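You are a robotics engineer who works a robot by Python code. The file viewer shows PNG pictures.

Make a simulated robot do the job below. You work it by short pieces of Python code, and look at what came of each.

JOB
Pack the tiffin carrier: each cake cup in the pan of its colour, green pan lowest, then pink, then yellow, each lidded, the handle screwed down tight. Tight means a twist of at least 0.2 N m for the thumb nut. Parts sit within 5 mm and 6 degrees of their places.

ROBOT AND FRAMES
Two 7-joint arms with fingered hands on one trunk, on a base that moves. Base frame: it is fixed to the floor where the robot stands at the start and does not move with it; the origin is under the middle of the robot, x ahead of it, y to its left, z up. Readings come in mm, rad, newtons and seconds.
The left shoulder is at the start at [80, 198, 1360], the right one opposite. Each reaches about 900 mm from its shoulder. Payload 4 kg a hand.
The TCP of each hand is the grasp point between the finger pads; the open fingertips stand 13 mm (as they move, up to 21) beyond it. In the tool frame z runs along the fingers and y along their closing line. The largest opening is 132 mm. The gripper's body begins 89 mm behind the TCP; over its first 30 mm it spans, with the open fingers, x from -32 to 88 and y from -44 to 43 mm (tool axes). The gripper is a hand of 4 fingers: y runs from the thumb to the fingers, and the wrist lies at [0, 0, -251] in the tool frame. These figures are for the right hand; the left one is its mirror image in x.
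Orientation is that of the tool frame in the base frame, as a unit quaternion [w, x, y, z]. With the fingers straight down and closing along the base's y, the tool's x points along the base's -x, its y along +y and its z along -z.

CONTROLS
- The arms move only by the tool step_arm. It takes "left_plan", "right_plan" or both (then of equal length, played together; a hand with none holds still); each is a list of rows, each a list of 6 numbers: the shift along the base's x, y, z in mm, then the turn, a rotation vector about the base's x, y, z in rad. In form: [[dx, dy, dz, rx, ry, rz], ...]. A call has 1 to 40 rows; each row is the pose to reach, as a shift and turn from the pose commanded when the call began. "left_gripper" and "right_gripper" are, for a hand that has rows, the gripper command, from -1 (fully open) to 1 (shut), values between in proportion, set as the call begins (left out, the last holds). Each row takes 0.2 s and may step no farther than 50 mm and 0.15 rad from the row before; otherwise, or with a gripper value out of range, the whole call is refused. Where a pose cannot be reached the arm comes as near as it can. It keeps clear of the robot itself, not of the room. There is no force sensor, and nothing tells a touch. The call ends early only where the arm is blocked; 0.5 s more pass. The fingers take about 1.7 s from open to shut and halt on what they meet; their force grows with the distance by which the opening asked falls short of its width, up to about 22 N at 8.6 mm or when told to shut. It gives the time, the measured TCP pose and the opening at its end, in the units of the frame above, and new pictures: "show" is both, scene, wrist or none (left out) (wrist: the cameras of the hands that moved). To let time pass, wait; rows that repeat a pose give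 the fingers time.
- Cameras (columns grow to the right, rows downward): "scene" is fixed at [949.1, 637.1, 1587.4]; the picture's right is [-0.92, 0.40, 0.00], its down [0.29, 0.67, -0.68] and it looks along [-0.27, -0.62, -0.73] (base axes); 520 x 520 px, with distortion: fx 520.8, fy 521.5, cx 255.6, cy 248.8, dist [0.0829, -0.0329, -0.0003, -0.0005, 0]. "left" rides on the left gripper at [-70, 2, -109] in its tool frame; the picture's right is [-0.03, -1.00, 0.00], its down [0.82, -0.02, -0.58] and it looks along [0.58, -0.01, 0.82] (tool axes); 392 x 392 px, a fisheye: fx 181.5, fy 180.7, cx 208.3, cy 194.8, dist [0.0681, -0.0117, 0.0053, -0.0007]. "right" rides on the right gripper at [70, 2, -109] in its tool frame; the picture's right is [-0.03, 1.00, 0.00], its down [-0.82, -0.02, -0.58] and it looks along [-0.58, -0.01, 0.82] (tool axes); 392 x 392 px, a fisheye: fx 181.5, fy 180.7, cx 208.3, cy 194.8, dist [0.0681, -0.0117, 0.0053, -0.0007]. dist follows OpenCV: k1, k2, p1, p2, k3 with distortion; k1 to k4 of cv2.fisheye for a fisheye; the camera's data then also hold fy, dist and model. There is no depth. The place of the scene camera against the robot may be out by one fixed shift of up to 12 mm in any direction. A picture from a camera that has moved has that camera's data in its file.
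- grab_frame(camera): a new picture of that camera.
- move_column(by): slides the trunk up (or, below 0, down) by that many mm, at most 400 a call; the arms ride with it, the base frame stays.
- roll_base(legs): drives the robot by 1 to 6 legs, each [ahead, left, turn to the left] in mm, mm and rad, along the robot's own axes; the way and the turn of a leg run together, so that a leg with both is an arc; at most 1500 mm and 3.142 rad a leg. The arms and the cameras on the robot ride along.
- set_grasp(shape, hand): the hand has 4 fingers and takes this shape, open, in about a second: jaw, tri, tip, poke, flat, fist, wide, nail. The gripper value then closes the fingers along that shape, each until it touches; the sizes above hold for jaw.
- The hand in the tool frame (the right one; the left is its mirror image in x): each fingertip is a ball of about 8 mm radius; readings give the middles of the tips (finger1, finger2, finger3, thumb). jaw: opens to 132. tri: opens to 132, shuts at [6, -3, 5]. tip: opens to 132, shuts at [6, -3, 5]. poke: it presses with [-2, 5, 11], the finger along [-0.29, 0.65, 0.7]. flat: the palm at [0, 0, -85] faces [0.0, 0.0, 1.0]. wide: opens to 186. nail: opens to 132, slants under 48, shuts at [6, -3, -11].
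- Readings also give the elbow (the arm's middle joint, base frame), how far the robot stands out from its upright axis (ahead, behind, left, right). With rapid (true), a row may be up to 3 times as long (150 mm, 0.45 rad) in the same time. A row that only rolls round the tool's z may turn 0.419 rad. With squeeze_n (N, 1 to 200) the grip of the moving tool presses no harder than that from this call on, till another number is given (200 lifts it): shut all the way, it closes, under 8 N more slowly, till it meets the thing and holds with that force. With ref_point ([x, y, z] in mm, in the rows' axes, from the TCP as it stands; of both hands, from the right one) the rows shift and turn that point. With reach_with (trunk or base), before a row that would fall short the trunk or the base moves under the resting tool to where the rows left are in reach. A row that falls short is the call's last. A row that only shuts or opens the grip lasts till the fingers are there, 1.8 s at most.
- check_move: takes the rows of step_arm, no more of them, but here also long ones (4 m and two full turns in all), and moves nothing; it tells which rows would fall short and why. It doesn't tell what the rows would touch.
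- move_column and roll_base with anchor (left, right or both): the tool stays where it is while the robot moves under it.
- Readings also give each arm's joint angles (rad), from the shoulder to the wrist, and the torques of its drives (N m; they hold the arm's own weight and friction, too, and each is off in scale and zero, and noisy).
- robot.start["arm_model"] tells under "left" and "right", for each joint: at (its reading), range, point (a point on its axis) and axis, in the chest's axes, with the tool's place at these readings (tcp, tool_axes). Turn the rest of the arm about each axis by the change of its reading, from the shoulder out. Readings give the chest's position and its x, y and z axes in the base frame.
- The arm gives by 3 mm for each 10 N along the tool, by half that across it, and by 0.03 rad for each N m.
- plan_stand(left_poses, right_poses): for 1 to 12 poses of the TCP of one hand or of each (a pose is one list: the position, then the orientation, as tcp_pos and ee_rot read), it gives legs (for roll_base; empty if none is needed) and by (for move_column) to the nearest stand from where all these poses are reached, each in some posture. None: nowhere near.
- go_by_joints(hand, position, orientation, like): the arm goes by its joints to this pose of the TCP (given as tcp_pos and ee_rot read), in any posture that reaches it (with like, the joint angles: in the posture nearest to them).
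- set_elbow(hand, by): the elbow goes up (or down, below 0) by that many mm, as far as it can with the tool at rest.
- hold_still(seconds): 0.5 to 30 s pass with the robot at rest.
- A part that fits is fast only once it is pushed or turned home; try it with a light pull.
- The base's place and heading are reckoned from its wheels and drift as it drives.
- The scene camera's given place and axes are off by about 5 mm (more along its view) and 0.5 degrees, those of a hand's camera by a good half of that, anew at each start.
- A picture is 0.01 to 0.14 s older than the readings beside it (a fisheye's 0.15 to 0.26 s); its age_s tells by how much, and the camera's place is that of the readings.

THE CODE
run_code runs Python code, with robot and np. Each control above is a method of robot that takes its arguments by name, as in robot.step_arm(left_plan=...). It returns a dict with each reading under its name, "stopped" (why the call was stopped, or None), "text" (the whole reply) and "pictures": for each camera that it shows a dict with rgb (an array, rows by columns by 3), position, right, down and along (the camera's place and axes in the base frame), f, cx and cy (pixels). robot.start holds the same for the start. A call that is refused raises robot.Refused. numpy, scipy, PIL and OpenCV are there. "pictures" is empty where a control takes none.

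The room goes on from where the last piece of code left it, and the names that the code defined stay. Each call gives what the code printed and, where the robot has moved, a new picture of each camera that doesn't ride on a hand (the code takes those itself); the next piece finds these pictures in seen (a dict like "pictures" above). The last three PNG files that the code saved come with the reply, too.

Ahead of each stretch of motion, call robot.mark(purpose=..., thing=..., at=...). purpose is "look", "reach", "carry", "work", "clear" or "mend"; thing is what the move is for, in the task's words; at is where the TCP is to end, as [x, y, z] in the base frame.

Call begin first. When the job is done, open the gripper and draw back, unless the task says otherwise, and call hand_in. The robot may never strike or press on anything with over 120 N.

Request:
begin()

```text
The code runs in /workdir/runs/start0.
time_s: 0.0
left_tcp_pos: [356.2, 155.8, 1009.8]
left_ee_rot: [0.0, 0.0, 1.0, 0.0]
left_gripper_width: 131.4
left_shape: jaw
left_fingertips: [[-17.8, 73.7, 5.7], [17.7, 74.2, 5.2], [17.6, -73.6, 4.7], [-18.4, -73.9, 4.6]]
left_joint angles: [-0.15, -0.979, 1.623, 1.405, 1.892, 2.812, -2.67]
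left_joint torques: [0.23, 3.44, 10.3, 5.6, 0.06, 0.04, 0.03]
left_elbow: [70.2, 199.1, 1155.0]
right_tcp_pos: [444.0, -289.0, 1031.0]
right_ee_rot: [-0.001, 0.0, 1.0, 0.0]
right_gripper_width: 131.7
right_shape: jaw
right_fingertips: [[17.4, 74.4, 5.3], [-18.1, 74.1, 5.1], [-17.2, -73.7, 5.0], [18.6, -74.0, 5.3]]
right_joint angles: [0.244, -0.49, 1.607, 0.944, 1.847, 2.861, 0.031]
right_joint torques: [-0.47, 7.97, 17.29, 6.79, 0.04, -0.06, -0.17]
right_elbow: [165.7, -218.0, 1166.0]
trunk travel left (down, up): [-769.0, 71.0]
robot x, y, heading: [1.3, 2.2, 0.0]
stands out: [492.0, 275.0, 278.0, 371.0]
chest position: [1.4, -0.5, 1358.8]
chest axes: [[1.0, 0.0, -0.0012], [0.0, 1.0, 0.0002], [0.0012, -0.0002, 1.0]]
at 0 s; pictures: scene
```

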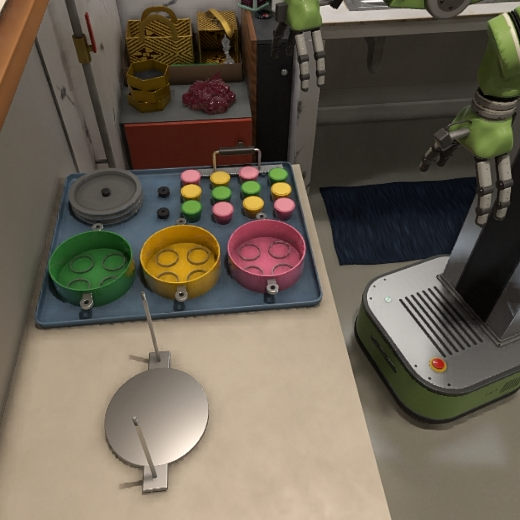

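```python
import cv2, json
from PIL import Image
print(robot.start.keys())
print(robot.start['arm_model'])
p=robot.start['pictures']['scene']
print({k:v for k,v in p.items() if k!='rgb'})
def save(rgb,name,s=2,box=None):
    im=Image.fromarray(rgb)
    if box: im=im.crop(box)
    im=im.resize((int(im.width*s),int(im.height*s)),Image.LANCZOS); im.save(name)
save(p['rgb'],'a.png',4,(20,130,340,340))
l=robot.grab_frame(camera='left'); r=robot.grab_frame(camera='right')
print(l.keys(), l['pictures'].keys())
save(l['pictures']['left']['rgb'],'l.png'); save(r['pictures']['right']['rgb'],'r.png')
```

```text
dict_keys(['stopped', 'text', 'time_s', 'left_tcp_pos', 'left_ee_rot', 'left_gripper_width', 'left_shape', 'left_fingertips', 'left_joint angles', 'left_joint torques', 'left_elbow', 'right_tcp_pos', 'right_ee_rot', 'right_gripper_width', 'right_shape', 'right_fingertips', 'right_joint angles', 'right_joint torques', 'right_elbow', 'trunk travel left (down, up)', 'robot x, y, heading', 'stands out', 'chest position', 'chest axes', 'pictures', 'arm_model'])
{'left': {'at': [-0.15027, -0.97948, 1.62316, 1.40464, 1.89211, 2.81173, -2.66983], 'range': [[-1.8675, 1.8675], [-1.15192, 2.16421], [-0.45379, 1.65806], [0.03491, 2.56563], [-2.86234, 2.86234], [-2.86234, 2.86234], [-3.00197, 3.00197]], 'point': [[78.2, 197.9, 100.2], [78.3, 197.9, 0.2], [-59.4, 218.7, -93.6], [68.9, 199.3, -206.2], [171.0, 183.8, -193.2], [353.1, 156.2, -97.6], [353.2, 156.2, -167.6]], 'axis': [[-0.0012, 0.0002, 1.0], [-0.1498, -0.9887, 0.0001], [-0.1498, -0.9887, 0.0001], [-0.1498, -0.9887, 0.0001], [-0.8775, 0.1329, -0.4607], [-0.7722, 0.3935, 0.4988], [-0.0016, 0.0004, 1.0]], 'slides': [False, False, False, False, False, False, False], 'tcp': [353.5, 156.2, -348.9], 'tool_axes': [[-1.0, -0.0002, -0.0016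], [-0.0002, 1.0, -0.0004], [0.0016, -0.0004, -1.0]]}, 'right': {'at': [0.24487, -0.49026, 1.60745, 0.9437, 1.84691, 2.86007, 0.03142], 'range': [[-1.8675, 1.8675], [-1.15192, 2.16421], [-0.45379, 1.65806], [0.03491, 2.56563], [-2.86234, 2.86234], [-2.86234, 2.86234], [-3.00197, 3.00197]], 'point': [[78.2, -197.2, 100.3], [78.3, -197.2, 0.3], [1.8, -178.1, -148.0], [163.6, -218.5, -189.0], [263.6, -243.5, -174.7], [441.1, -287.8, -76.8], [441.2, -287.8, -146.8]], 'axis': [[0.0012, -0.0002, -1.0], [-0.2424, -0.9702, -0.0001], [-0.2424, -0.9702, -0.0001], [-0.2424, -0.9702, -0.0001], [0.8554, -0.2137, 0.4719], [0.8665, 0.0269, -0.4985], [0.0019, -0.0003, -1.0]], 'slides': [False, False, False, False, False, False, False], 'tcp': [441.6, -287.9, -328.1], 'tool_axes': [[-1.0, 0.0002, -0.0019], [0.0002, 1.0, -0.0003], [0.0019, -0.0003, -1.0]]}}
{'position': array([ 949.1,  637.1, 1587.4]), 'right': array([-0.9176,  0.3975,  0.    ]), 'down': array([ 0.2916,  0.6732, -0.6796]), 'along': array([-0.2701, -0.6236, -0.7336]), 'f': 520.8, 'cx': 255.6, 'cy': 248.8, 'fy': 521.5, 'dist': array([ 0.0829, -0.0329, -0.0003, -0.0005,  0.    ]), 'model': 'radial', 'age_s': 0.097}
dict_keys(['stopped', 'text', 'taken', 'pictures']) dict_keys(['left'])
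at 0 s; pictures: a.png, l.png, r.png
```

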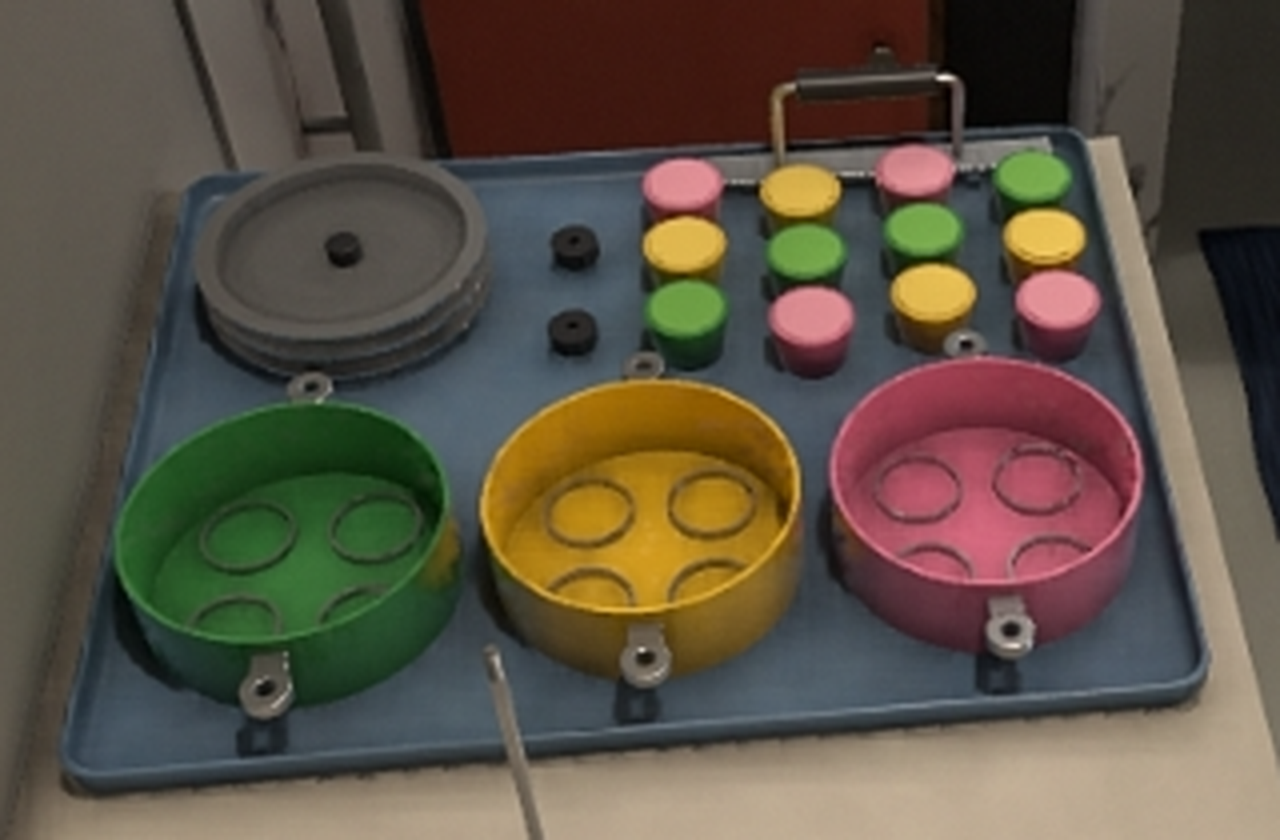

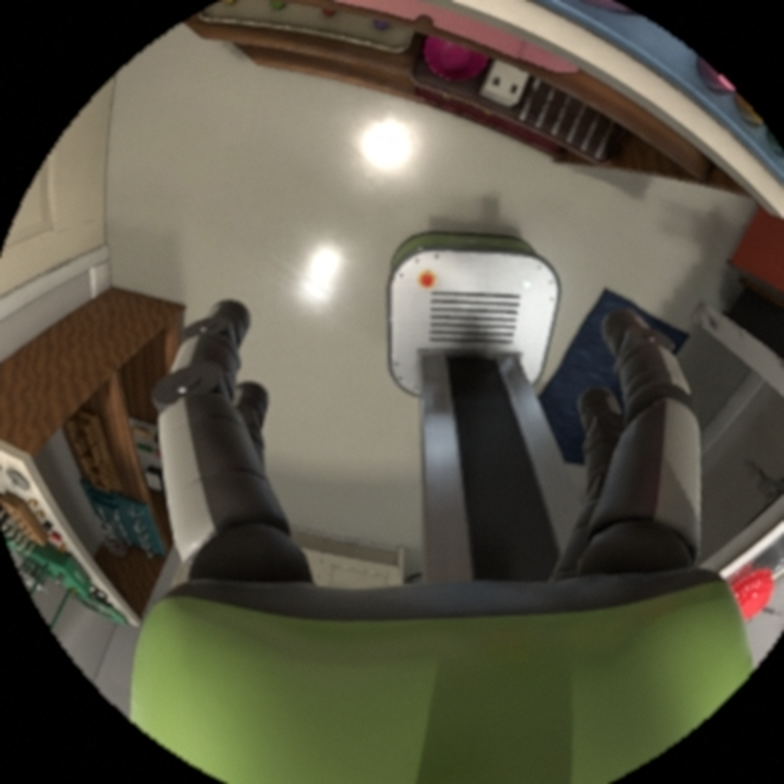

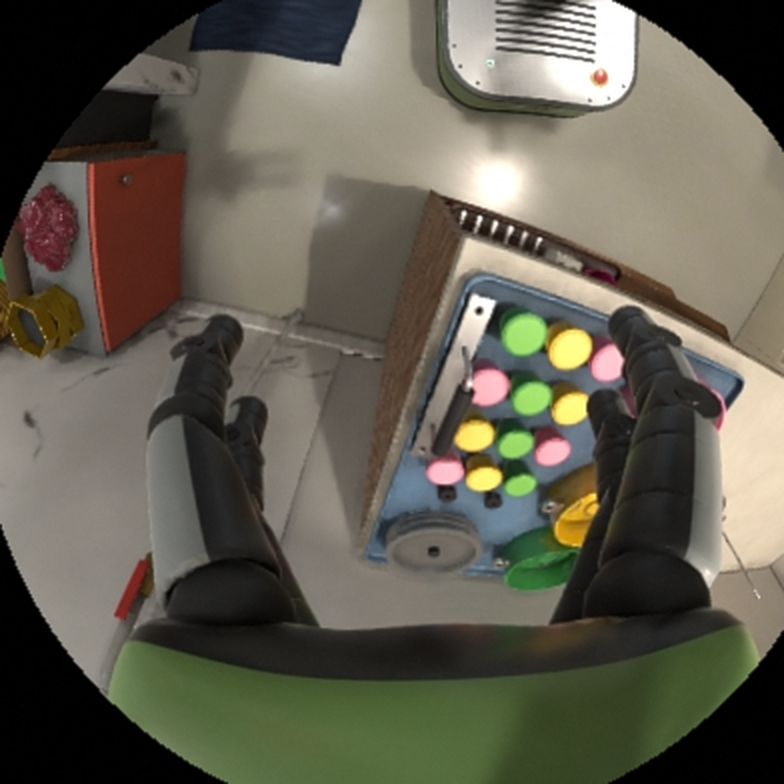

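```python
from scipy.spatial.transform import Rotation as Rot
from scipy.optimize import least_squares
np.set_printoptions(precision=2,suppress=True,linewidth=160)
def camR(p): return np.array([p['right'],p['down'],p['along']],float)
def K(p): return np.array([[p['f'],0,p['cx']],[0,p.get('fy',p['f']),p['cy']],[0,0,1.]])
def proj(p,X):
    X=np.atleast_2d(np.array(X,float)); c=(X-np.array(p['position']))@camR(p).T
    d=np.array(p['dist'],float)
    if len(d)==4:
        r=np.hypot(c[:,0],c[:,1]); th=np.arctan2(r,c[:,2]); td=th*(1+d[0]*th**2+d[1]*th**4+d[2]*th**6+d[3]*th**8)
        s=td/np.maximum(r,1e-9); x=c[:,0]*s; y=c[:,1]*s
    else:
        a=c[:,0]/c[:,2]; b=c[:,1]/c[:,2]; r2=a*a+b*b; k=1+d[0]*r2+d[1]*r2**2+d[4]*r2**3
        x=a*k+2*d[2]*a*b+d[3]*(r2+2*a*a); y=b*k+d[2]*(r2+2*b*b)+2*d[3]*a*b
    return np.c_[p['f']*x+p['cx'],p['fy']*y+p['cy']]
def ray(p,uv):
    uv=np.atleast_2d(np.array(uv,float)); d=np.array(p['dist'],float)
    if len(d)==4:
        x=(uv[:,0]-p['cx'])/p['f']; y=(uv[:,1]-p['cy'])/p['fy']; td=np.hypot(x,y); th=td.copy()
        for i in range(20):
            f=th*(1+d[0]*th**2+d[1]*th**4+d[2]*th**6+d[3]*th**8)-td
            th-=f/(1+3*d[0]*th**2+5*d[1]*th**4+7*d[2]*th**6+9*d[3]*th**8)
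        s=np.sin(th)/np.maximum(td,1e-9); c=np.c_[x*s,y*s,np.cos(th)]
    else:
        n=cv2.undistortPoints(uv.reshape(-1,1,2),K(p),d).reshape(-1,2); c=np.c_[n,np.ones(len(n))]
        c/=np.linalg.norm(c,axis=1)[:,None]
    return c@camR(p)
def onz(p,uv,z):
    r=ray(p,uv); o=np.array(p['position']); return o+r*((z-o[2])/r[:,2])[:,None]
def tri(obs):
    A=np.zeros((3,3)); b=np.zeros(3)
    for p,uv in obs:
        r=ray(p,uv)[0]; M=np.eye(3)-np.outer(r,r); A+=M; b+=M@np.array(p['position'])
    X=np.linalg.solve(A,b)
    return X,[ (proj(p,X)[0]-uv).round(1) for p,uv in obs]
def crop(p,name,box,s,pts=None,grid=10):
    from PIL import ImageDraw
    rgb=p['rgb'] if isinstance(p,dict) else p
    im=Image.fromarray(rgb).crop(box); im=im.resize((int(im.width*s),int(im.height*s)),Image.BICUBIC)
    d=ImageDraw.Draw(im)
    if grid:
        for u in range((box[0]//grid+1)*grid,box[2],grid):
            x=(u-box[0]+.5)*s; d.line([(x,0),(x,6)],fill=(255,255,0)); 
            if u%(2*grid)==0: d.text((x-8,7),str(u),fill=(255,255,0))
        for v in range((box[1]//grid+1)*grid,box[3],grid):
            y=(v-box[1]+.5)*s; d.line([(0,y),(6,y)],fill=(255,255,0)); 
            if v%(2*grid)==0: d.text((8,y-5),str(v),fill=(255,255,0))
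    if pts is not None:
        for u,v in pts:
            x=(u-box[0]+.5)*s; y=(v-box[1]+.5)*s; d.ellipse([x-1.2,y-1.2,x+1.2,y+1.2],fill=(255,0,0))
    im.save(name)
S0=p; R0=r['pictures']['right']; L0=l['pictures']['left']
print({k:v for k,v in R0.items() if k!='rgb'})
crop(R0,'a.png',(170,120,392,310),5)
crop(S0,'b.png',(80,280,240,510),5)
crop(S0,'c.png',(150,135,310,235),8)
```

```text
{'position': array([ 374.5, -286.6, 1138.6]), 'right': array([0.03, 1.  , 0.  ]), 'down': array([ 0.82, -0.02,  0.58]), 'along': array([ 0.58, -0.01, -0.82]), 'f': 181.5, 'cx': 208.3, 'cy': 194.8, 'fy': 180.7, 'dist': array([ 0.07, -0.01,  0.01, -0.  ]), 'model': 'fisheye', 'age_s': 0.196}
at 0 s; pictures: a.png, b.png, c.png
```

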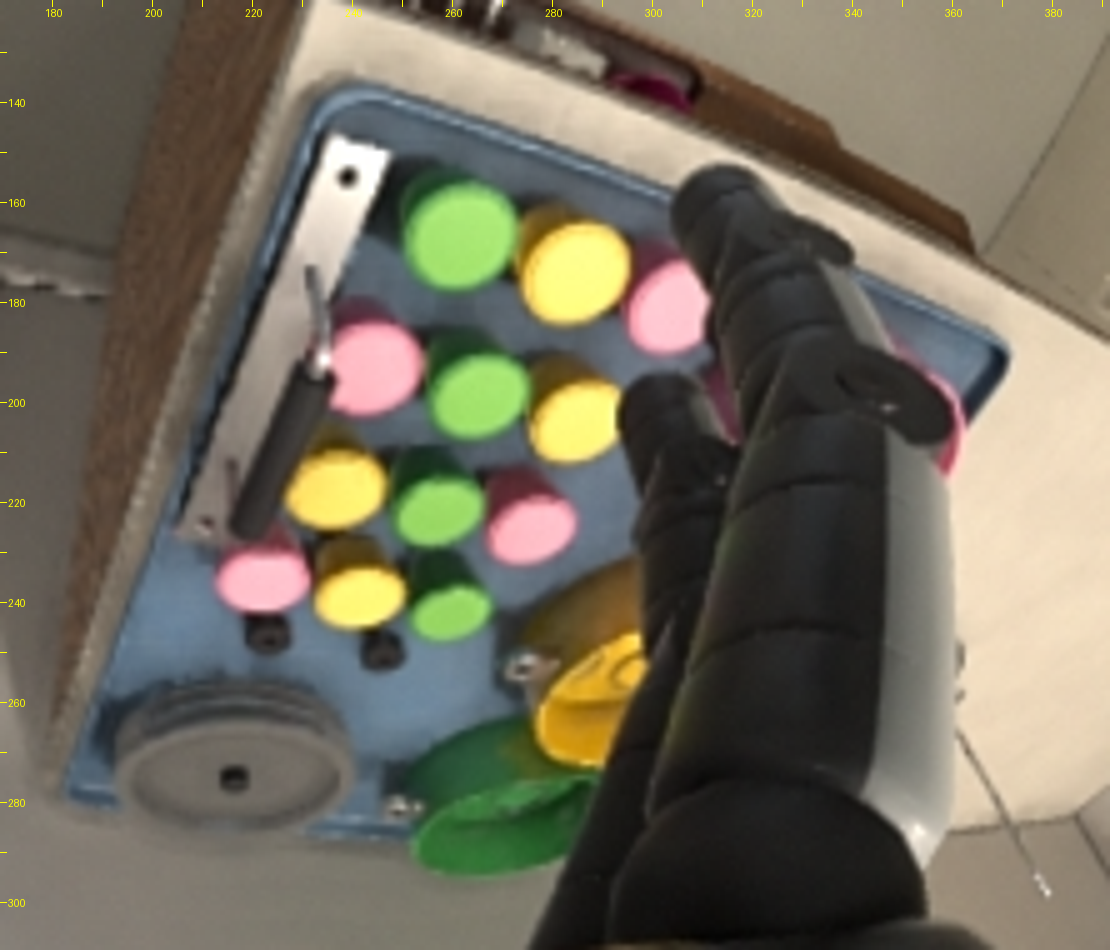

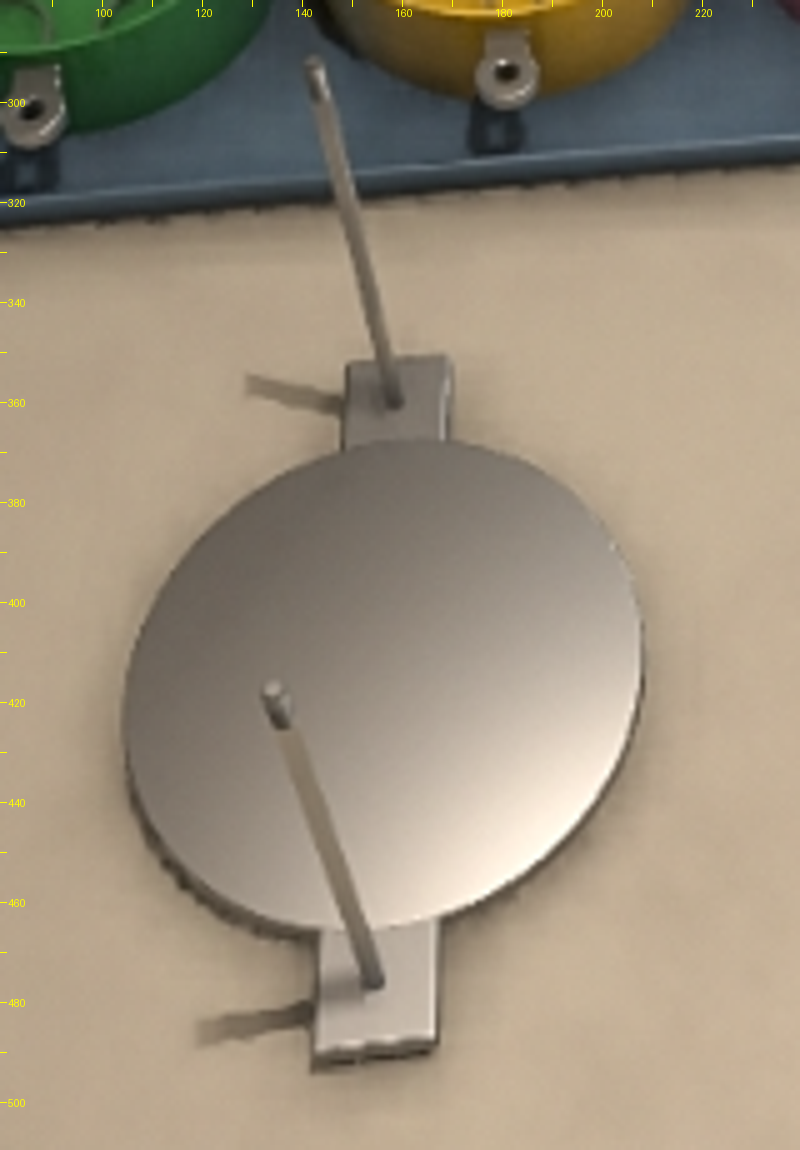

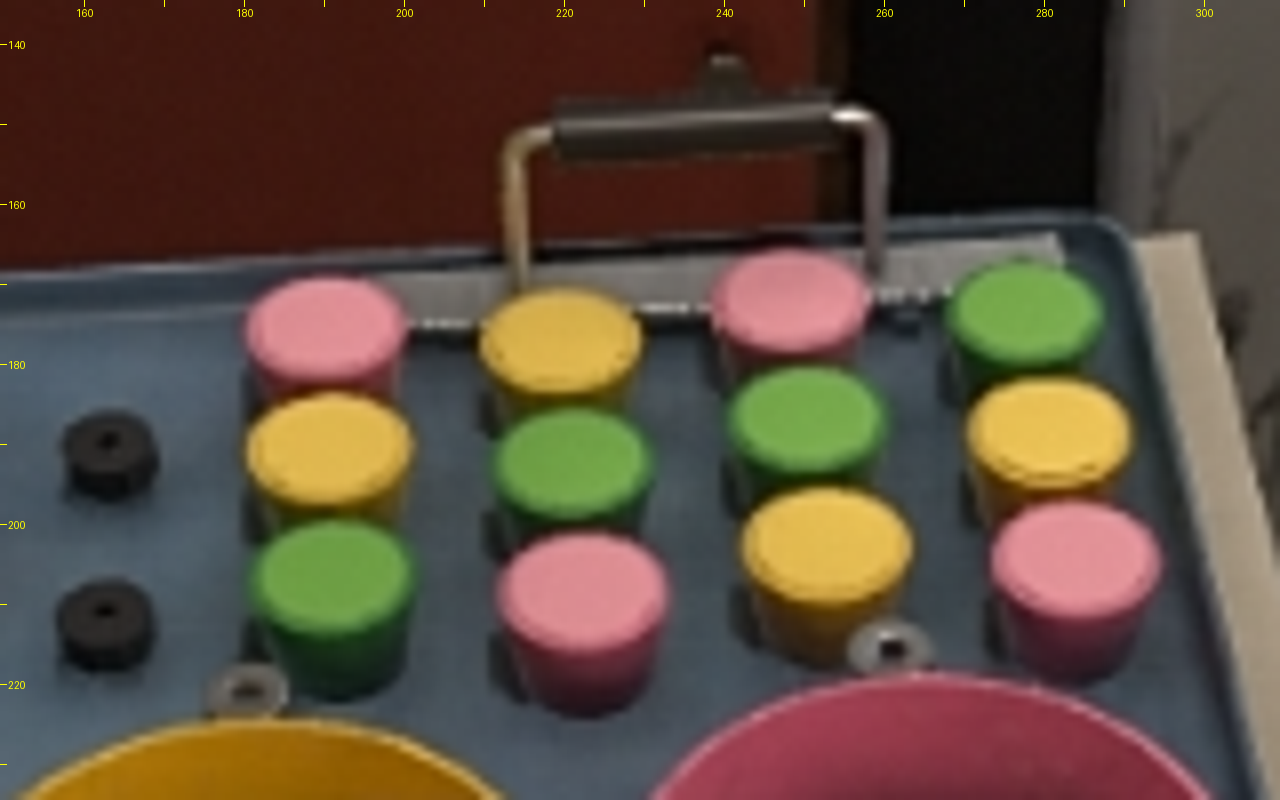

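```python
pairs={
'p1':((190,175),(222,235.5)),'y1':((219.5,176.7),(236.8,217.3)),'p2':((248,171.5),(243,192.5)),'g1':((277.5,173),(261.5,166.3)),
'y2':((190.5,190.3),(241.3,238.8)),'g2':((221,191.8),(257.3,221.5)),'g3':((250.3,186.8),(265,198.5)),'y3':((280.5,188.3),(284.5,174)),
'g4':((191,206),(259.7,242)),'p3':((222.3,208),(275.8,225)),'y4':((252.8,202.5),(284.5,203.8)),'p4':((283.8,204.5),(304,181)),
'n1':((163,189.5),(223,246.5)),'n2':((162.5,210.8),(246,250)),'knob':((105.3,190.5),(216.3,275.5)),
'earY':((180.5,221),(274.5,253)),'earG':((97.3,226),(249.5,281)),'rod':((142.5,292),(379,298))}
for k,(a,b) in pairs.items():
    print(k,*tri([(S0,a),(R0,b)]))
```

```text
p1 [ 716.73 -263.4   836.1 ] [array([1.3, 1.1]), array([-0.9,  1.2])]
y1 [ 657.09 -231.43  835.94] [array([1.7, 1.1]), array([-1.2,  1.6])]
p2 [ 589.81 -223.64  835.13] [array([2.1, 1.1]), array([-1.6,  2.1])]
g1 [ 529.74 -192.67  835.46] [array([2.4, 0.7]), array([-1.8,  2.4])]
y2 [ 732.18 -213.54  835.95] [array([1.4, 1.1]), array([-0.9,  1.2])]
g2 [ 672.26 -181.47  836.65] [array([1.8, 1.1]), array([-1.2,  1.6])]
g3 [ 605.95 -173.61  835.18] [array([1.9, 0.9]), array([-1.3,  1.8])]
y3 [ 546.14 -142.34  835.8 ] [array([2.4, 0.6]), array([-1.7,  2.1])]
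g4 [ 747.44 -163.11  837.53] [array([1.7, 1.2]), array([-1. ,  1.3])]
p3 [ 687.7  -132.1   836.41] [array([2.1, 1.1]), array([-1.3,  1.6])]
y4 [ 621.42 -124.65  835.52] [array([1.8, 0.7]), array([-1.2,  1.5])]
p4 [562.26 -93.1  835.38] [array([2.1, 0.5]), array([-1.4,  1.7])]
n1 [ 782.91 -258.26  819.33] [array([1.5, 1.3]), array([-0.9,  1.2])]
n2 [ 803.51 -190.97  819.76] [array([1.8, 1.4]), array([-1. ,  1.3])]
knob [ 902.91 -276.43  842.92] [array([1.1, 1.2]), array([-0.6,  0.9])]
earY [ 784.63 -116.19  849.84] [array([1.6, 1.1]), array([-0.9,  1.2])]
earG [ 940.57 -165.8   850.  ] [array([1.8, 1.7]), array([-0.8,  1.2])]
rod [ 891.72  213.95 1036.81] [array([24.7, 12.4]), array([-6.7,  9.2])]
at 0 s; pictures: none, as the robot has not moved
```

```python
crop(S0,'a.png',(30,155,190,335),7)
crop(S0,'b.png',(170,200,340,325),7)
print(tri([(S0,(134,417)),(R0,(379,298))]))
```

```text
(array([ 966.36,  332.21, 1000.68]), [array([4.3, 1.9]), array([-0.9,  1.1])])
at 0 s; pictures: a.png, b.png
```

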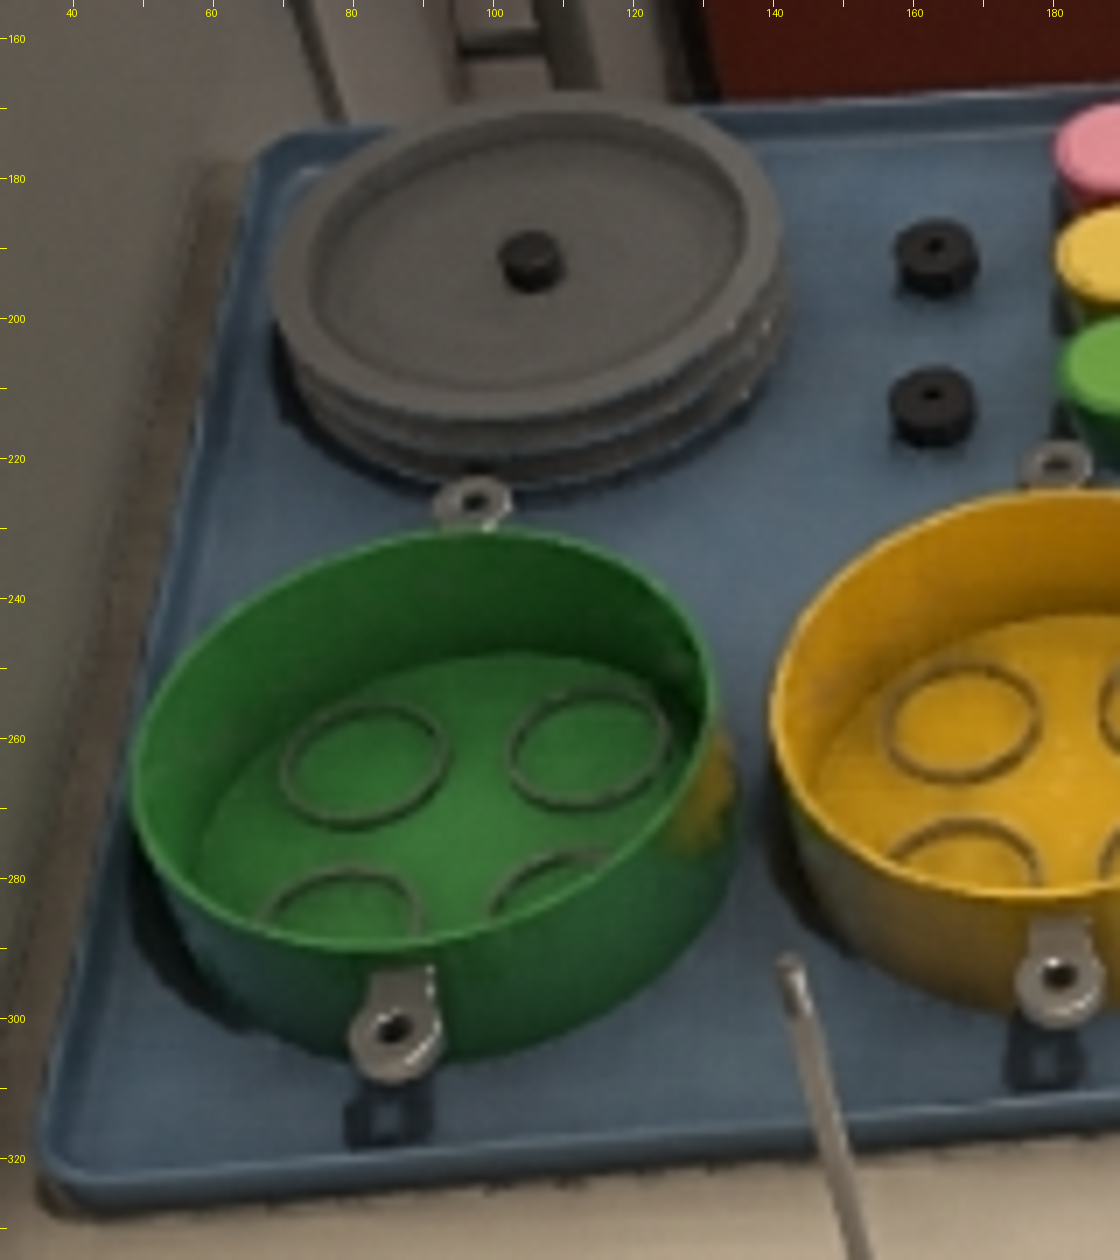

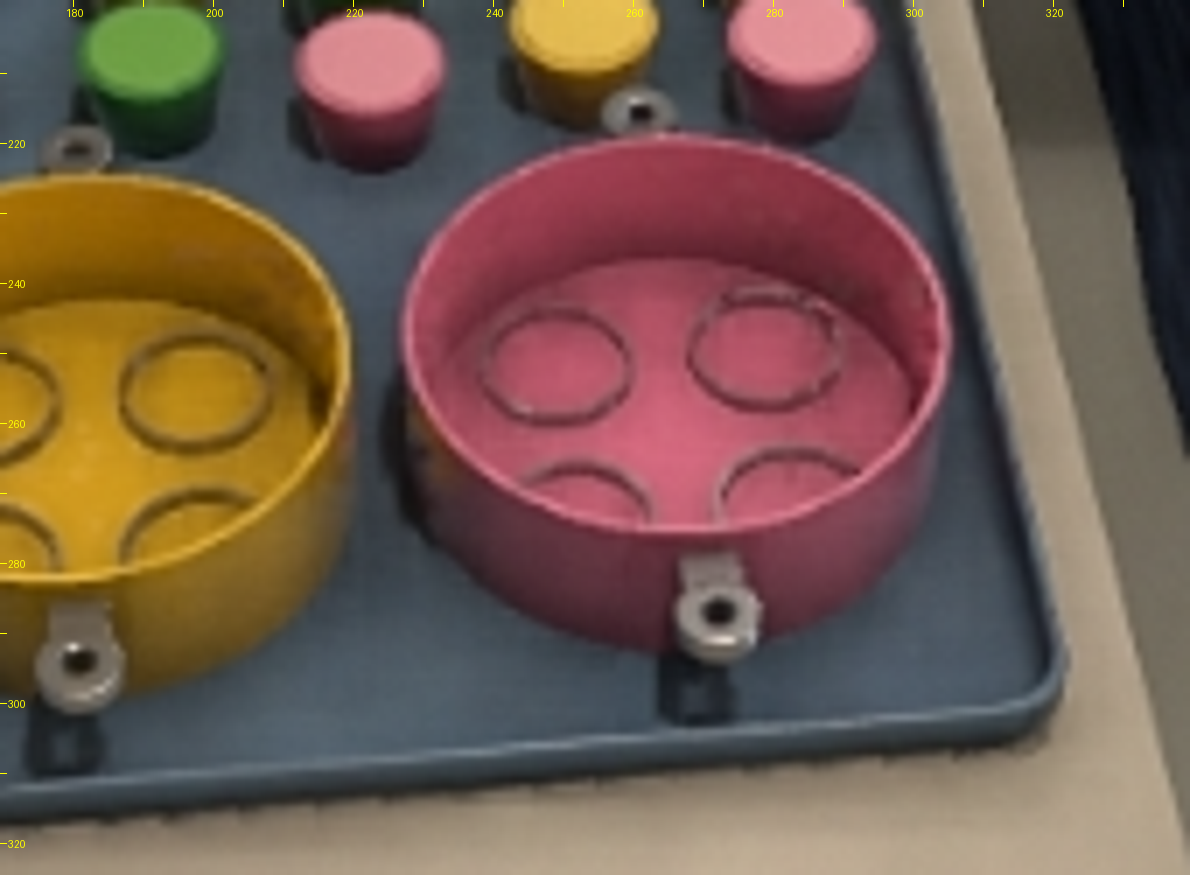

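```python
def fitc(P):
    A=np.c_[2*P[:,0],2*P[:,1],np.ones(len(P))]; s=np.linalg.lstsq(A,(P[:,:2]**2).sum(1),rcond=None)[0]
    r=np.sqrt(s[2]+s[0]**2+s[1]**2); return s[:2],r,np.std(np.hypot(*(P[:,:2]-s[:2]).T))
def px(box,s,pts): return np.array([((x/s+box[0]-.5),(y/s+box[1]-.5)) for x,y in pts])
bA=(30,155); bB=(170,200)
rimG=px(bA,7,[(135,770),(200,655),(300,580),(480,528),(620,563),(712,700),(660,810),(520,915),(370,948),(220,915)])
rimP=px(bB,7,[(407,340),(450,230),(560,155),(680,135),(830,170),(948,330),(900,445),(790,510),(670,530),(500,478)])
rimY=np.r_[px(bA,7,[(773,715),(820,610),(950,520),(1080,490),(850,845),(1030,895)]),px(bB,7,[(250,215),(346,370),(300,480),(200,555)])]
for n,rim in (('G',rimG),('Y',rimY),('P',rimP)):
    for z in (850,855,860): print(n,z,fitc(onz(S0,rim,z)))
botP=px(bB,7,[(440,560),(520,618),(620,648),(800,625),(880,575)])
flP=px(bB,7,[(445,380),(520,300),(660,257),(800,280),(905,380)])
for z in (795,800,805,810): print(z,fitc(onz(S0,np.r_[botP,flP],z)))
ears={'G':px(bA,7,[(476,502),(394,1030)]),'Y':np.r_[px(bA,7,[(1057,465),(1059,973)])],'P':px(bB,7,[(640,113),(718,612)])}
for k,e in ears.items():
    P=onz(S0,e,850); d=P[1]-P[0]; print(k,P,P.mean(0),np.linalg.norm(d),np.degrees(np.arctan2(d[1],d[0])))
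print('edge',onz(S0,[(299,164),(330,272),(394,519)],797))
print('rodbase',onz(S0,[(158,360),(154.3,476.5)],803))
print('rodtop',onz(S0,[(142.3,292),(134,417)],1000))
print('tray',onz(S0,[(68,176),(288,162.5),(320,299),(38,322)],810))
```

```text
G 850 (array([972.29, -89.9 ]), np.float64(74.0257305512377), np.float64(1.1299966955958924))
G 855 (array([972.13, -84.97]), np.float64(73.5237931322613), np.float64(1.122334662129854))
G 860 (array([971.98, -80.04]), np.float64(73.02185571328272), np.float64(1.1146726286637985))
Y 850 (array([813.66, -38.25]), np.float64(74.56729030990128), np.float64(0.9849292599626787))
Y 855 (array([814.58, -33.67]), np.float64(74.0616808014269), np.float64(0.9782508679100987))
Y 860 (array([815.49, -29.09]), np.float64(73.55607129295646), np.float64(0.9715724758576175))
P 850 (array([654.98,  10.69]), np.float64(74.49615112877001), np.float64(0.4872215990570681))
P 855 (array([656.98,  14.94]), np.float64(73.99102398524504), np.float64(0.48391795382424374))
P 860 (array([658.97,  19.18]), np.float64(73.48589684171485), np.float64(0.48061430859108767))
795 (array([654.96,   8.28]), np.float64(75.01803350528719), np.float64(1.9530665703074392))
800 (array([656.82,  12.25]), np.float64(74.54467387947426), np.float64(1.940742828714962))
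805 (array([658.68,  16.22]), np.float64(74.0713142536418), np.float64(1.9284190871150773))
810 (array([660.53,  20.19]), np.float64(73.59795462780585), np.float64(1.9160953455116023))
G [[ 942.56 -171.31  850.  ]
 [1000.2     7.72  850.  ]] [971.38 -81.79 850.  ] 188.07982461028737 72.15486286157427
Y [[ 786.66 -120.74  850.  ]
 [ 843.23   56.85  850.  ]] [814.94 -31.94 850.  ] 186.38747507206472 72.33251720320278
P [[630.8  -70.3  850.  ]
 [687.57 108.17 850.  ]] [659.18  18.93 850.  ] 187.27842157515633 72.35370126264718
edge [[ 449.99 -250.07  797.  ]
 [ 547.55   81.39  797.  ]
 [ 684.46  505.7   797.  ]]
rodbase [[915.59 141.08 803.  ]
 [972.51 323.16 803.  ]]
rodtop [[ 913.88  150.5  1000.  ]
 [ 970.4   327.57 1000.  ]]
tray [[ 968.89 -405.24  810.  ]
 [ 479.76 -251.14  810.  ]
 [ 603.31  140.98  810.  ]
 [1088.08  -14.84  810.  ]]
at 0 s; pictures: none, as the robot has not moved
```

```python
crop(S0,'a.png',(0,0,520,520),2.2,grid=20)
crop(R0,'b.png',(150,0,392,200),4.5)
crop(L0,'c.png',(80,0,392,230),3.8)
```

```text
at 0 s; pictures: a.png, b.png, c.png
```

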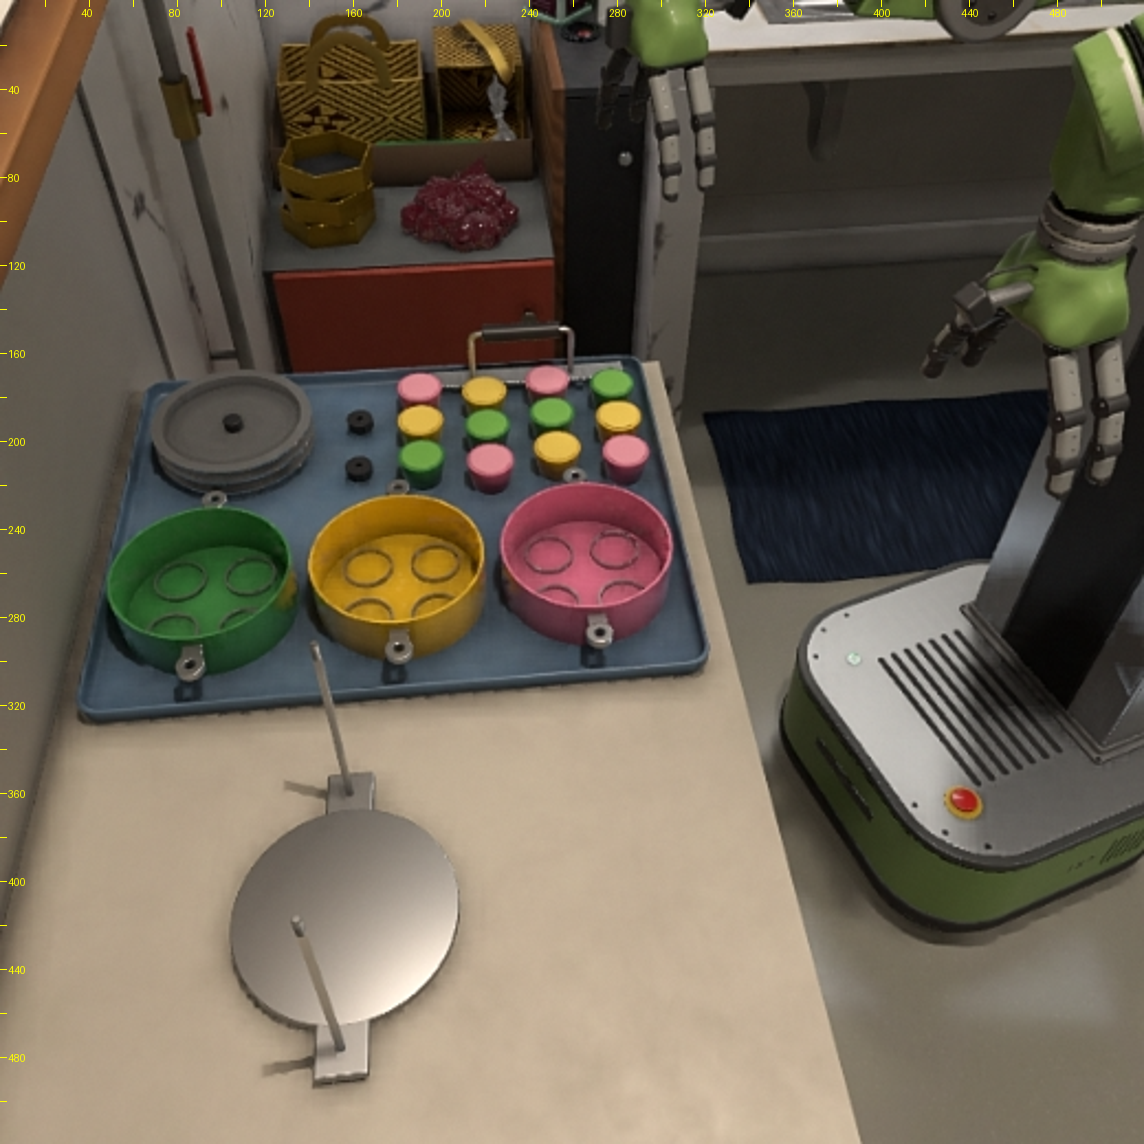

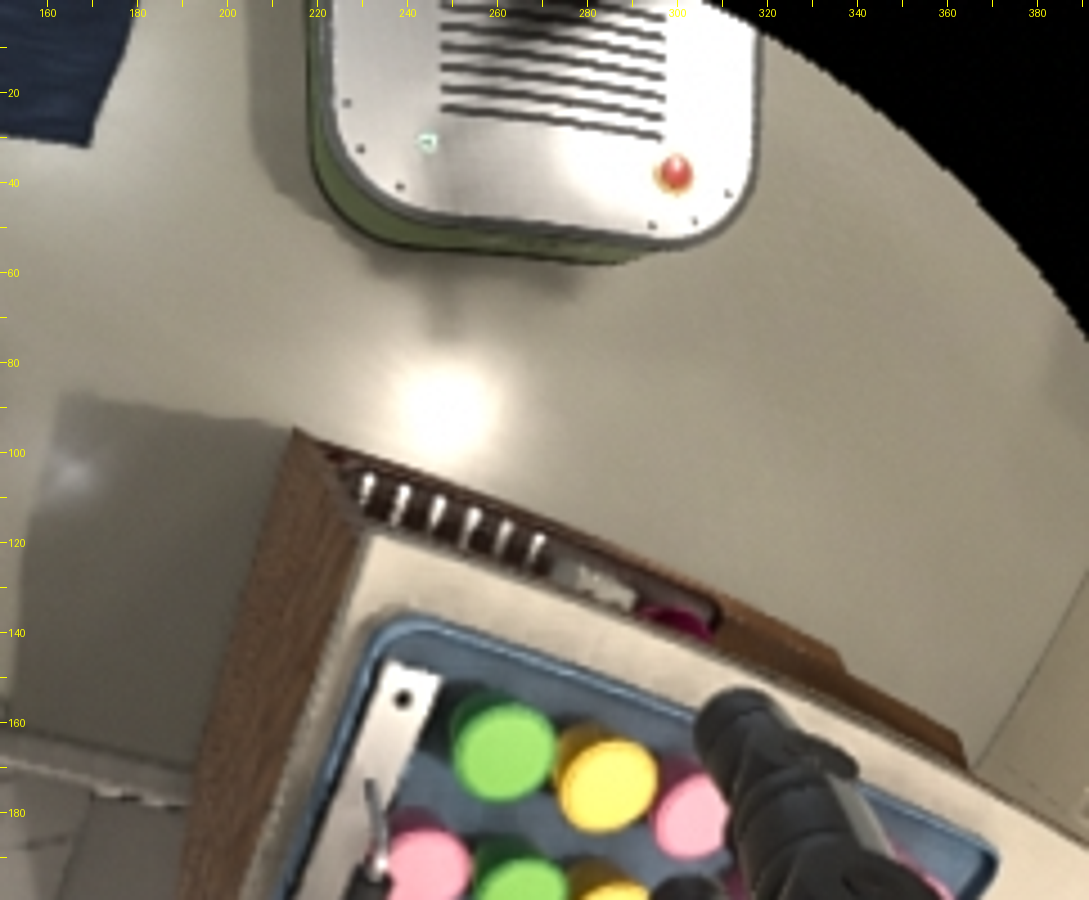

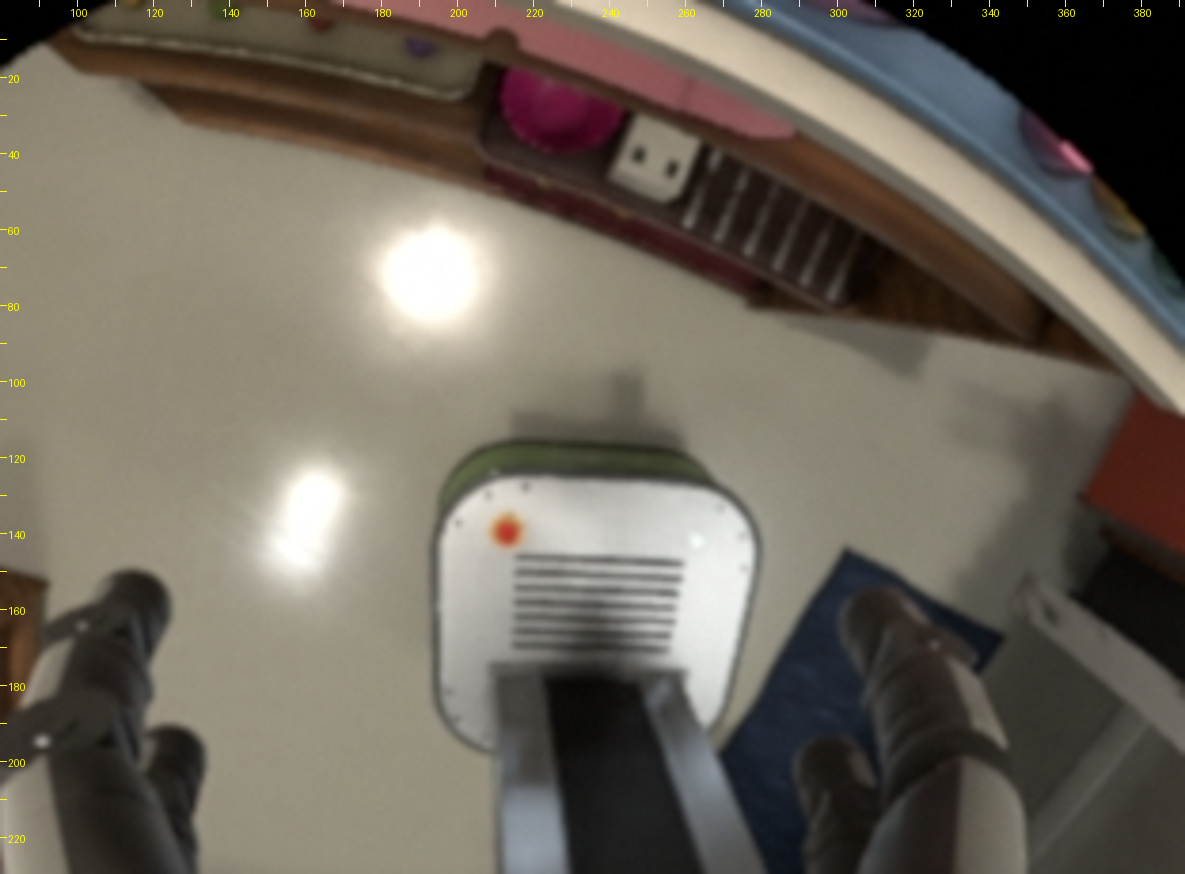

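```python
TH=np.radians(-17.7); U=np.array([np.cos(TH),np.sin(TH),0]); V=np.array([-np.sin(TH),np.cos(TH),0])
def uv(P): P=np.atleast_2d(P); return np.c_[P@U,P@V,P[:,2]]
def W(u,v,z): return u*U+v*V+np.array([0,0,z])
print('estop',tri([(S0,(437.5,364)),(R0,(299.5,38)),(L0,(213,139.5))]))
print('led',tri([(S0,(387.5,299)),(R0,(244.5,31)),(L0,(263,142))]))
print('base bottom',onz(S0,px((0,0),2.2,[(781,730),(830,815),(900,905),(960,930),(1030,917),(1140,870)]),30))
print('base top',onz(S0,px((0,0),2.2,[(1144,818),(1050,855),(990,868),(930,850),(860,760),(797,660),(830,610),(950,567)]),250))
print('shelf foot',uv(onz(R0,[(214.5,94.5)],0)),uv(onz(L0,[(276,80.5),(128,32)],0)))
print('counter corner R',uv(onz(R0,[(231,118.5),(280,135),(365,171)],800)))
print('back edge',uv(onz(S0,[(57,178),(30,322),(0,425)],800)))
for uu in (1060,1000,900,800):
    r=ray(S0,[(0,130),(25,60),(47,0),(0,33),(17,0)]); o=S0['position']; t=(uu-o@U)/(r@U); print(uu,uv(o+r*t[:,None]))
```

```text
estop (array([148.96, 125.98, 253.  ]), [array([ 3.1, -0.3]), array([-0.7,  0.9]), array([ 0.3, -0.5])])
led (array([ 147.74, -128.27,  249.41]), [array([ 2.9, -0. ]), array([-0.6,  1. ]), array([ 0.4, -0.5])])
base bottom [[ 212.42 -182.5    30.  ]
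 [ 223.58  -21.85   30.  ]
 [ 210.53  138.15   30.  ]
 [ 155.31  200.75   30.  ]
 [  53.62  222.56   30.  ]
 [-137.65  225.27   30.  ]]
base top [[ -40.31  229.3   250.  ]
 [ 103.68  225.25  250.  ]
 [ 183.56  211.02  250.  ]
 [ 237.19  162.17  250.  ]
 [ 243.74   16.33  250.  ]
 [ 232.7  -162.    250.  ]
 [ 137.66 -223.69  250.  ]
 [ -79.21 -224.77  250.  ]]
shelf foot [[ 510.12 -101.79    0.  ]] [[508.97 -84.69   0.  ]
 [517.35 807.31   0.  ]]
counter corner R [[ 496.61 -100.43  800.  ]
 [ 495.15    2.61  800.  ]
 [ 486.8   276.6   800.  ]]
back edge [[1074.46  -99.01  800.  ]
 [1059.34  307.69  800.  ]
 [1066.34  498.31  800.  ]]
1060 [[1060.    108.74 1071.04]
 [1060.   -118.96 1075.53]
 [1060.   -391.5  1077.24]
 [1060.    -46.16 1161.59]
 [1060.   -189.58 1158.32]]
1000 [[1000.    243.79 1159.67]
 [1000.     55.19 1163.4 ]
 [1000.   -170.57 1164.81]
 [1000.    115.48 1234.68]
 [1000.     -3.31 1231.98]]
900 [[ 900.    468.88 1307.41]
 [ 900.    345.42 1309.84]
 [ 900.    197.64 1310.77]
 [ 900.    384.89 1356.51]
 [ 900.    307.13 1354.74]]
800 [[ 800.    693.98 1455.14]
 [ 800.    635.66 1456.29]
 [ 800.    565.85 1456.73]
 [ 800.    654.3  1478.33]
 [ 800.    617.57 1477.5 ]]
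at 0 s; pictures: none, as the robot has not moved
```

```python
for (uu,zz) in ((1060,1075),(1000,1163),(900,1310)):
    print(uu,proj(R0,[W(uu,v,zz) for v in (-900,-600,-300,0,300,600,900,1200)]).round(0).tolist())
crop(R0,'a.png',(0,196,392,392),3)
crop(S0,'b.png',(0,0,130,200),5)
AM=robot.start['arm_model']
def fk(hand,q,full=False):
    m=AM[hand]; R=np.eye(3); t=np.zeros(3); pts=[]
    for i in range(7):
        a=np.array(m['axis'][i]); a=a/np.linalg.norm(a); p=np.array(m['point'][i])
        pts.append(R@p+t)
        Ri=Rot.from_rotvec(a*(q[i]-m['at'][i])).as_matrix(); t=t+R@(p-Ri@p); R=R@Ri
    P=R@np.array(m['tcp'])+t; Rt=R@np.array(m['tool_axes']).T
    return (P,Rt,np.array(pts)) if full else (P,Rt)
def ik(hand,P,Rt,q0=None,tries=1,rng=np.random.default_rng(0)):
    m=AM[hand]; lo,hi=np.array(m['range']).T; lo=lo+.03; hi=hi-.03; best=None
    for k in range(tries):
        s=np.clip(np.array(m['at'] if q0 is None else q0,float),lo+1e-3,hi-1e-3) if k==0 else rng.uniform(lo,hi)
        def f(q):
            p,r=fk(hand,q); return np.r_[p-P,300*Rot.from_matrix(r@Rt.T).as_rotvec(),.3*(q-s)]
        o=least_squares(f,s,bounds=(lo,hi),max_nfev=60); e=np.linalg.norm(o.fun[:6])
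        if best is None or e<best[1]: best=(o.x,e)
        if e<1: break
    return best
def Rdown(yaw): return Rot.from_euler('z',yaw).as_matrix()@np.diag([-1.,1,-1])
for dz in (-450,-400,-350,-300,-250,-200,-150,-100):
    out=[]
    for d in (150,200,250,300,560,580,600,620,640,660):
        q,e=ik('right',np.array([78+d,-197,dz]),Rdown(0),tries=3); out.append(round(e))
    print(dz,out)
```

```text
1060 [[-36.0, 271.0], [17.0, 306.0], [100.0, 340.0], [202.0, 357.0], [285.0, 352.0], [339.0, 340.0], [373.0, 329.0], [395.0, 319.0]]
1000 [[-59.0, 281.0], [-6.0, 324.0], [87.0, 368.0], [207.0, 386.0], [301.0, 374.0], [356.0, 355.0], [389.0, 339.0], [409.0, 327.0]]
900 [[-104.0, 301.0], [-53.0, 363.0], [60.0, 434.0], [222.0, 453.0], [334.0, 418.0], [389.0, 383.0], [417.0, 358.0], [434.0, 341.0]]
-450 [0, 0, 0, 0, 0, 0, 0, 3, 18, 33]
-400 [0, 0, 0, 0, 0, 0, 0, 0, 8, 23]
-350 [26, 18, 0, 0, 0, 0, 0, 0, 0, 15]
-300 [61, 55, 32, 34, 0, 0, 0, 0, 0, 11]
-250 [96, 90, 69, 69, 0, 0, 0, 0, 0, 10]
-200 [112, 125, 104, 103, 0, 0, 0, 0, 0, 11]
-150 [103, 157, 139, 137, 0, 0, 0, 0, 1, 16]
-100 [86, 174, 173, 171, 19, 3, 0, 0, 8, 23]
at 0 s; pictures: a.png, b.png
```

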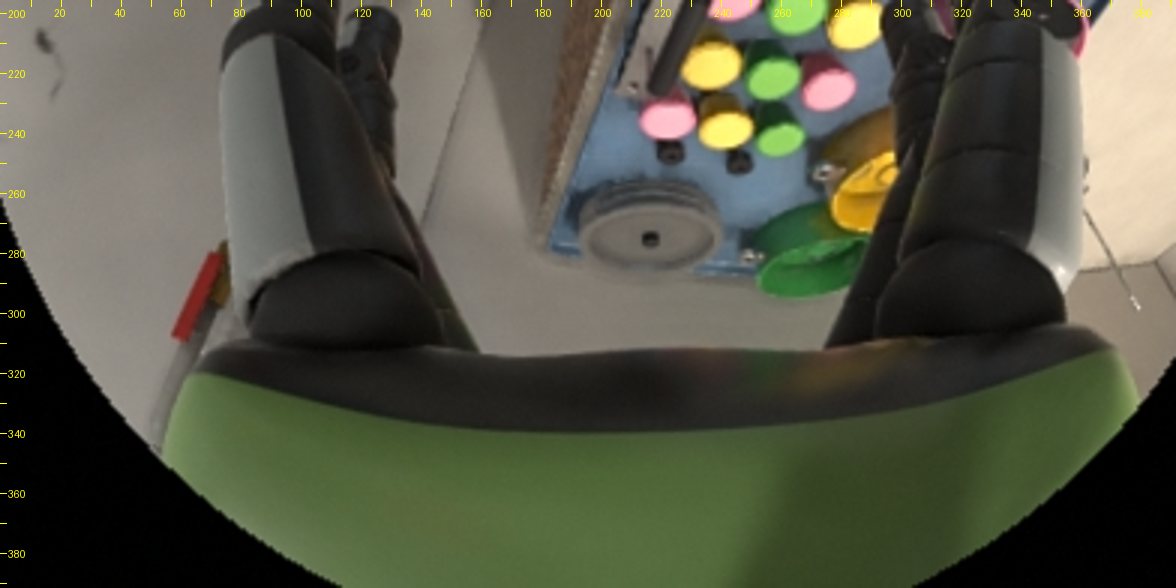

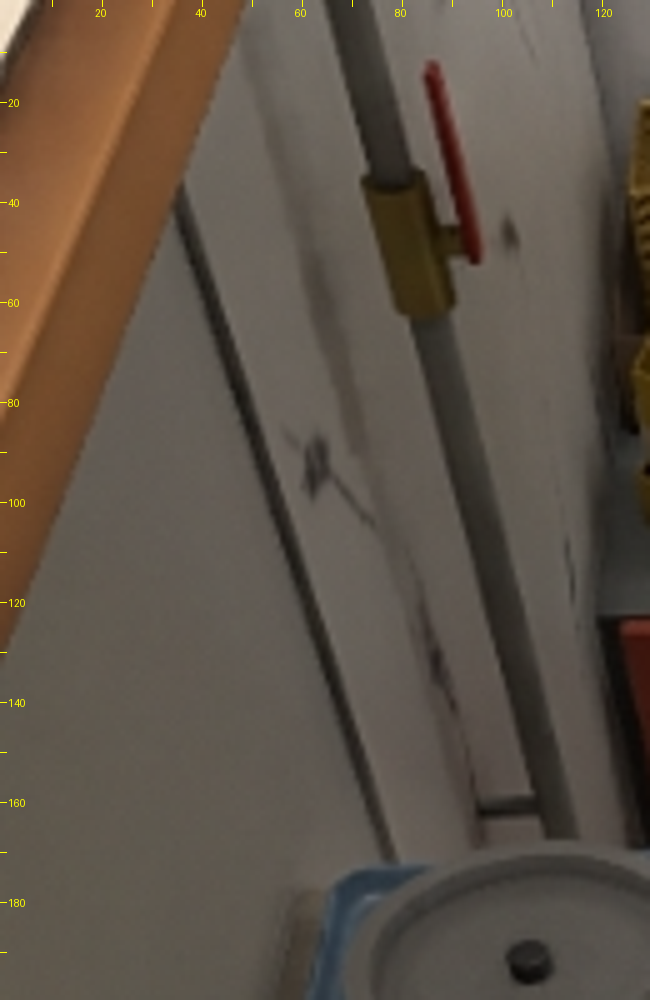

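```python
ds=np.arange(160,660,20)
for dz in (-480,-440,-400,-360,-320,-280,-240,-200,-160,-120):
    q=None; row=''
    for d in ds[::-1]:
        q,e=ik('right',np.array([78+d,-197,dz]),Rdown(0),q0=q,tries=1); row=('#' if e<1.5 else '.')+row
    print(dz,row)
print(ds)
print('left unit',uv(onz(L0,[(92,152),(88,180),(55,143)],0)),onz(L0,[(92,152),(88,180),(55,143)],0))
print('door',uv(onz(L0,[(53,122),(55,40)],0)))
print('base R0',onz(R0,px((150,0),4.5,[(320,20),(322,120),(360,190),(420,218),(520,226),(680,243),(740,215),(760,120)]),250))
print('base L0',onz(L0,px((80,0),3.8,[(435,700),(435,540),(455,495),(520,473),(680,478),(740,500),(760,560),(735,680),(470,740)]),250))
```

```text
-480 ......................#..
-440 .......................#.
-400 .......................#.
-360 .........................
-320 ............#############
-280 ..............###########
-240 ................#########
-200 .................########
-160 ....................#####
-120 .......................#.
[160 180 200 220 240 260 280 300 320 340 360 380 400 420 440 460 480 500 520 540 560 580 600 620 640]
left unit [[-305.8   941.95    0.  ]
 [-569.35  984.03    0.  ]
 [-313.04 1293.5     0.  ]] [[  -4.94  990.33    0.  ]
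 [-243.22 1110.55    0.  ]
 [  95.04 1327.45    0.  ]]
door [[-143.79 1302.95    0.  ]
 [ 431.74 1331.25    0.  ]]
base R0 [[  18.62 -225.78  250.  ]
 [ 124.17 -226.03  250.  ]
 [ 195.4  -190.81  250.  ]
 [ 221.69 -132.63  250.  ]
 [ 222.27  -32.49  250.  ]
 [ 216.78  140.46  250.  ]
 [ 173.58  208.39  250.  ]
 [  63.28  226.72  250.  ]]
base L0 [[-114.98  224.76  250.  ]
 [ 132.47  220.97  250.  ]
 [ 193.61  195.07  250.  ]
 [ 224.26  114.13  250.  ]
 [ 229.47  -90.12  250.  ]
 [ 207.16 -175.53  250.  ]
 [ 125.52 -220.3   250.  ]
 [ -66.43 -223.27  250.  ]
 [-186.56  172.29  250.  ]]
at 0 s; pictures: none, as the robot has not moved
```

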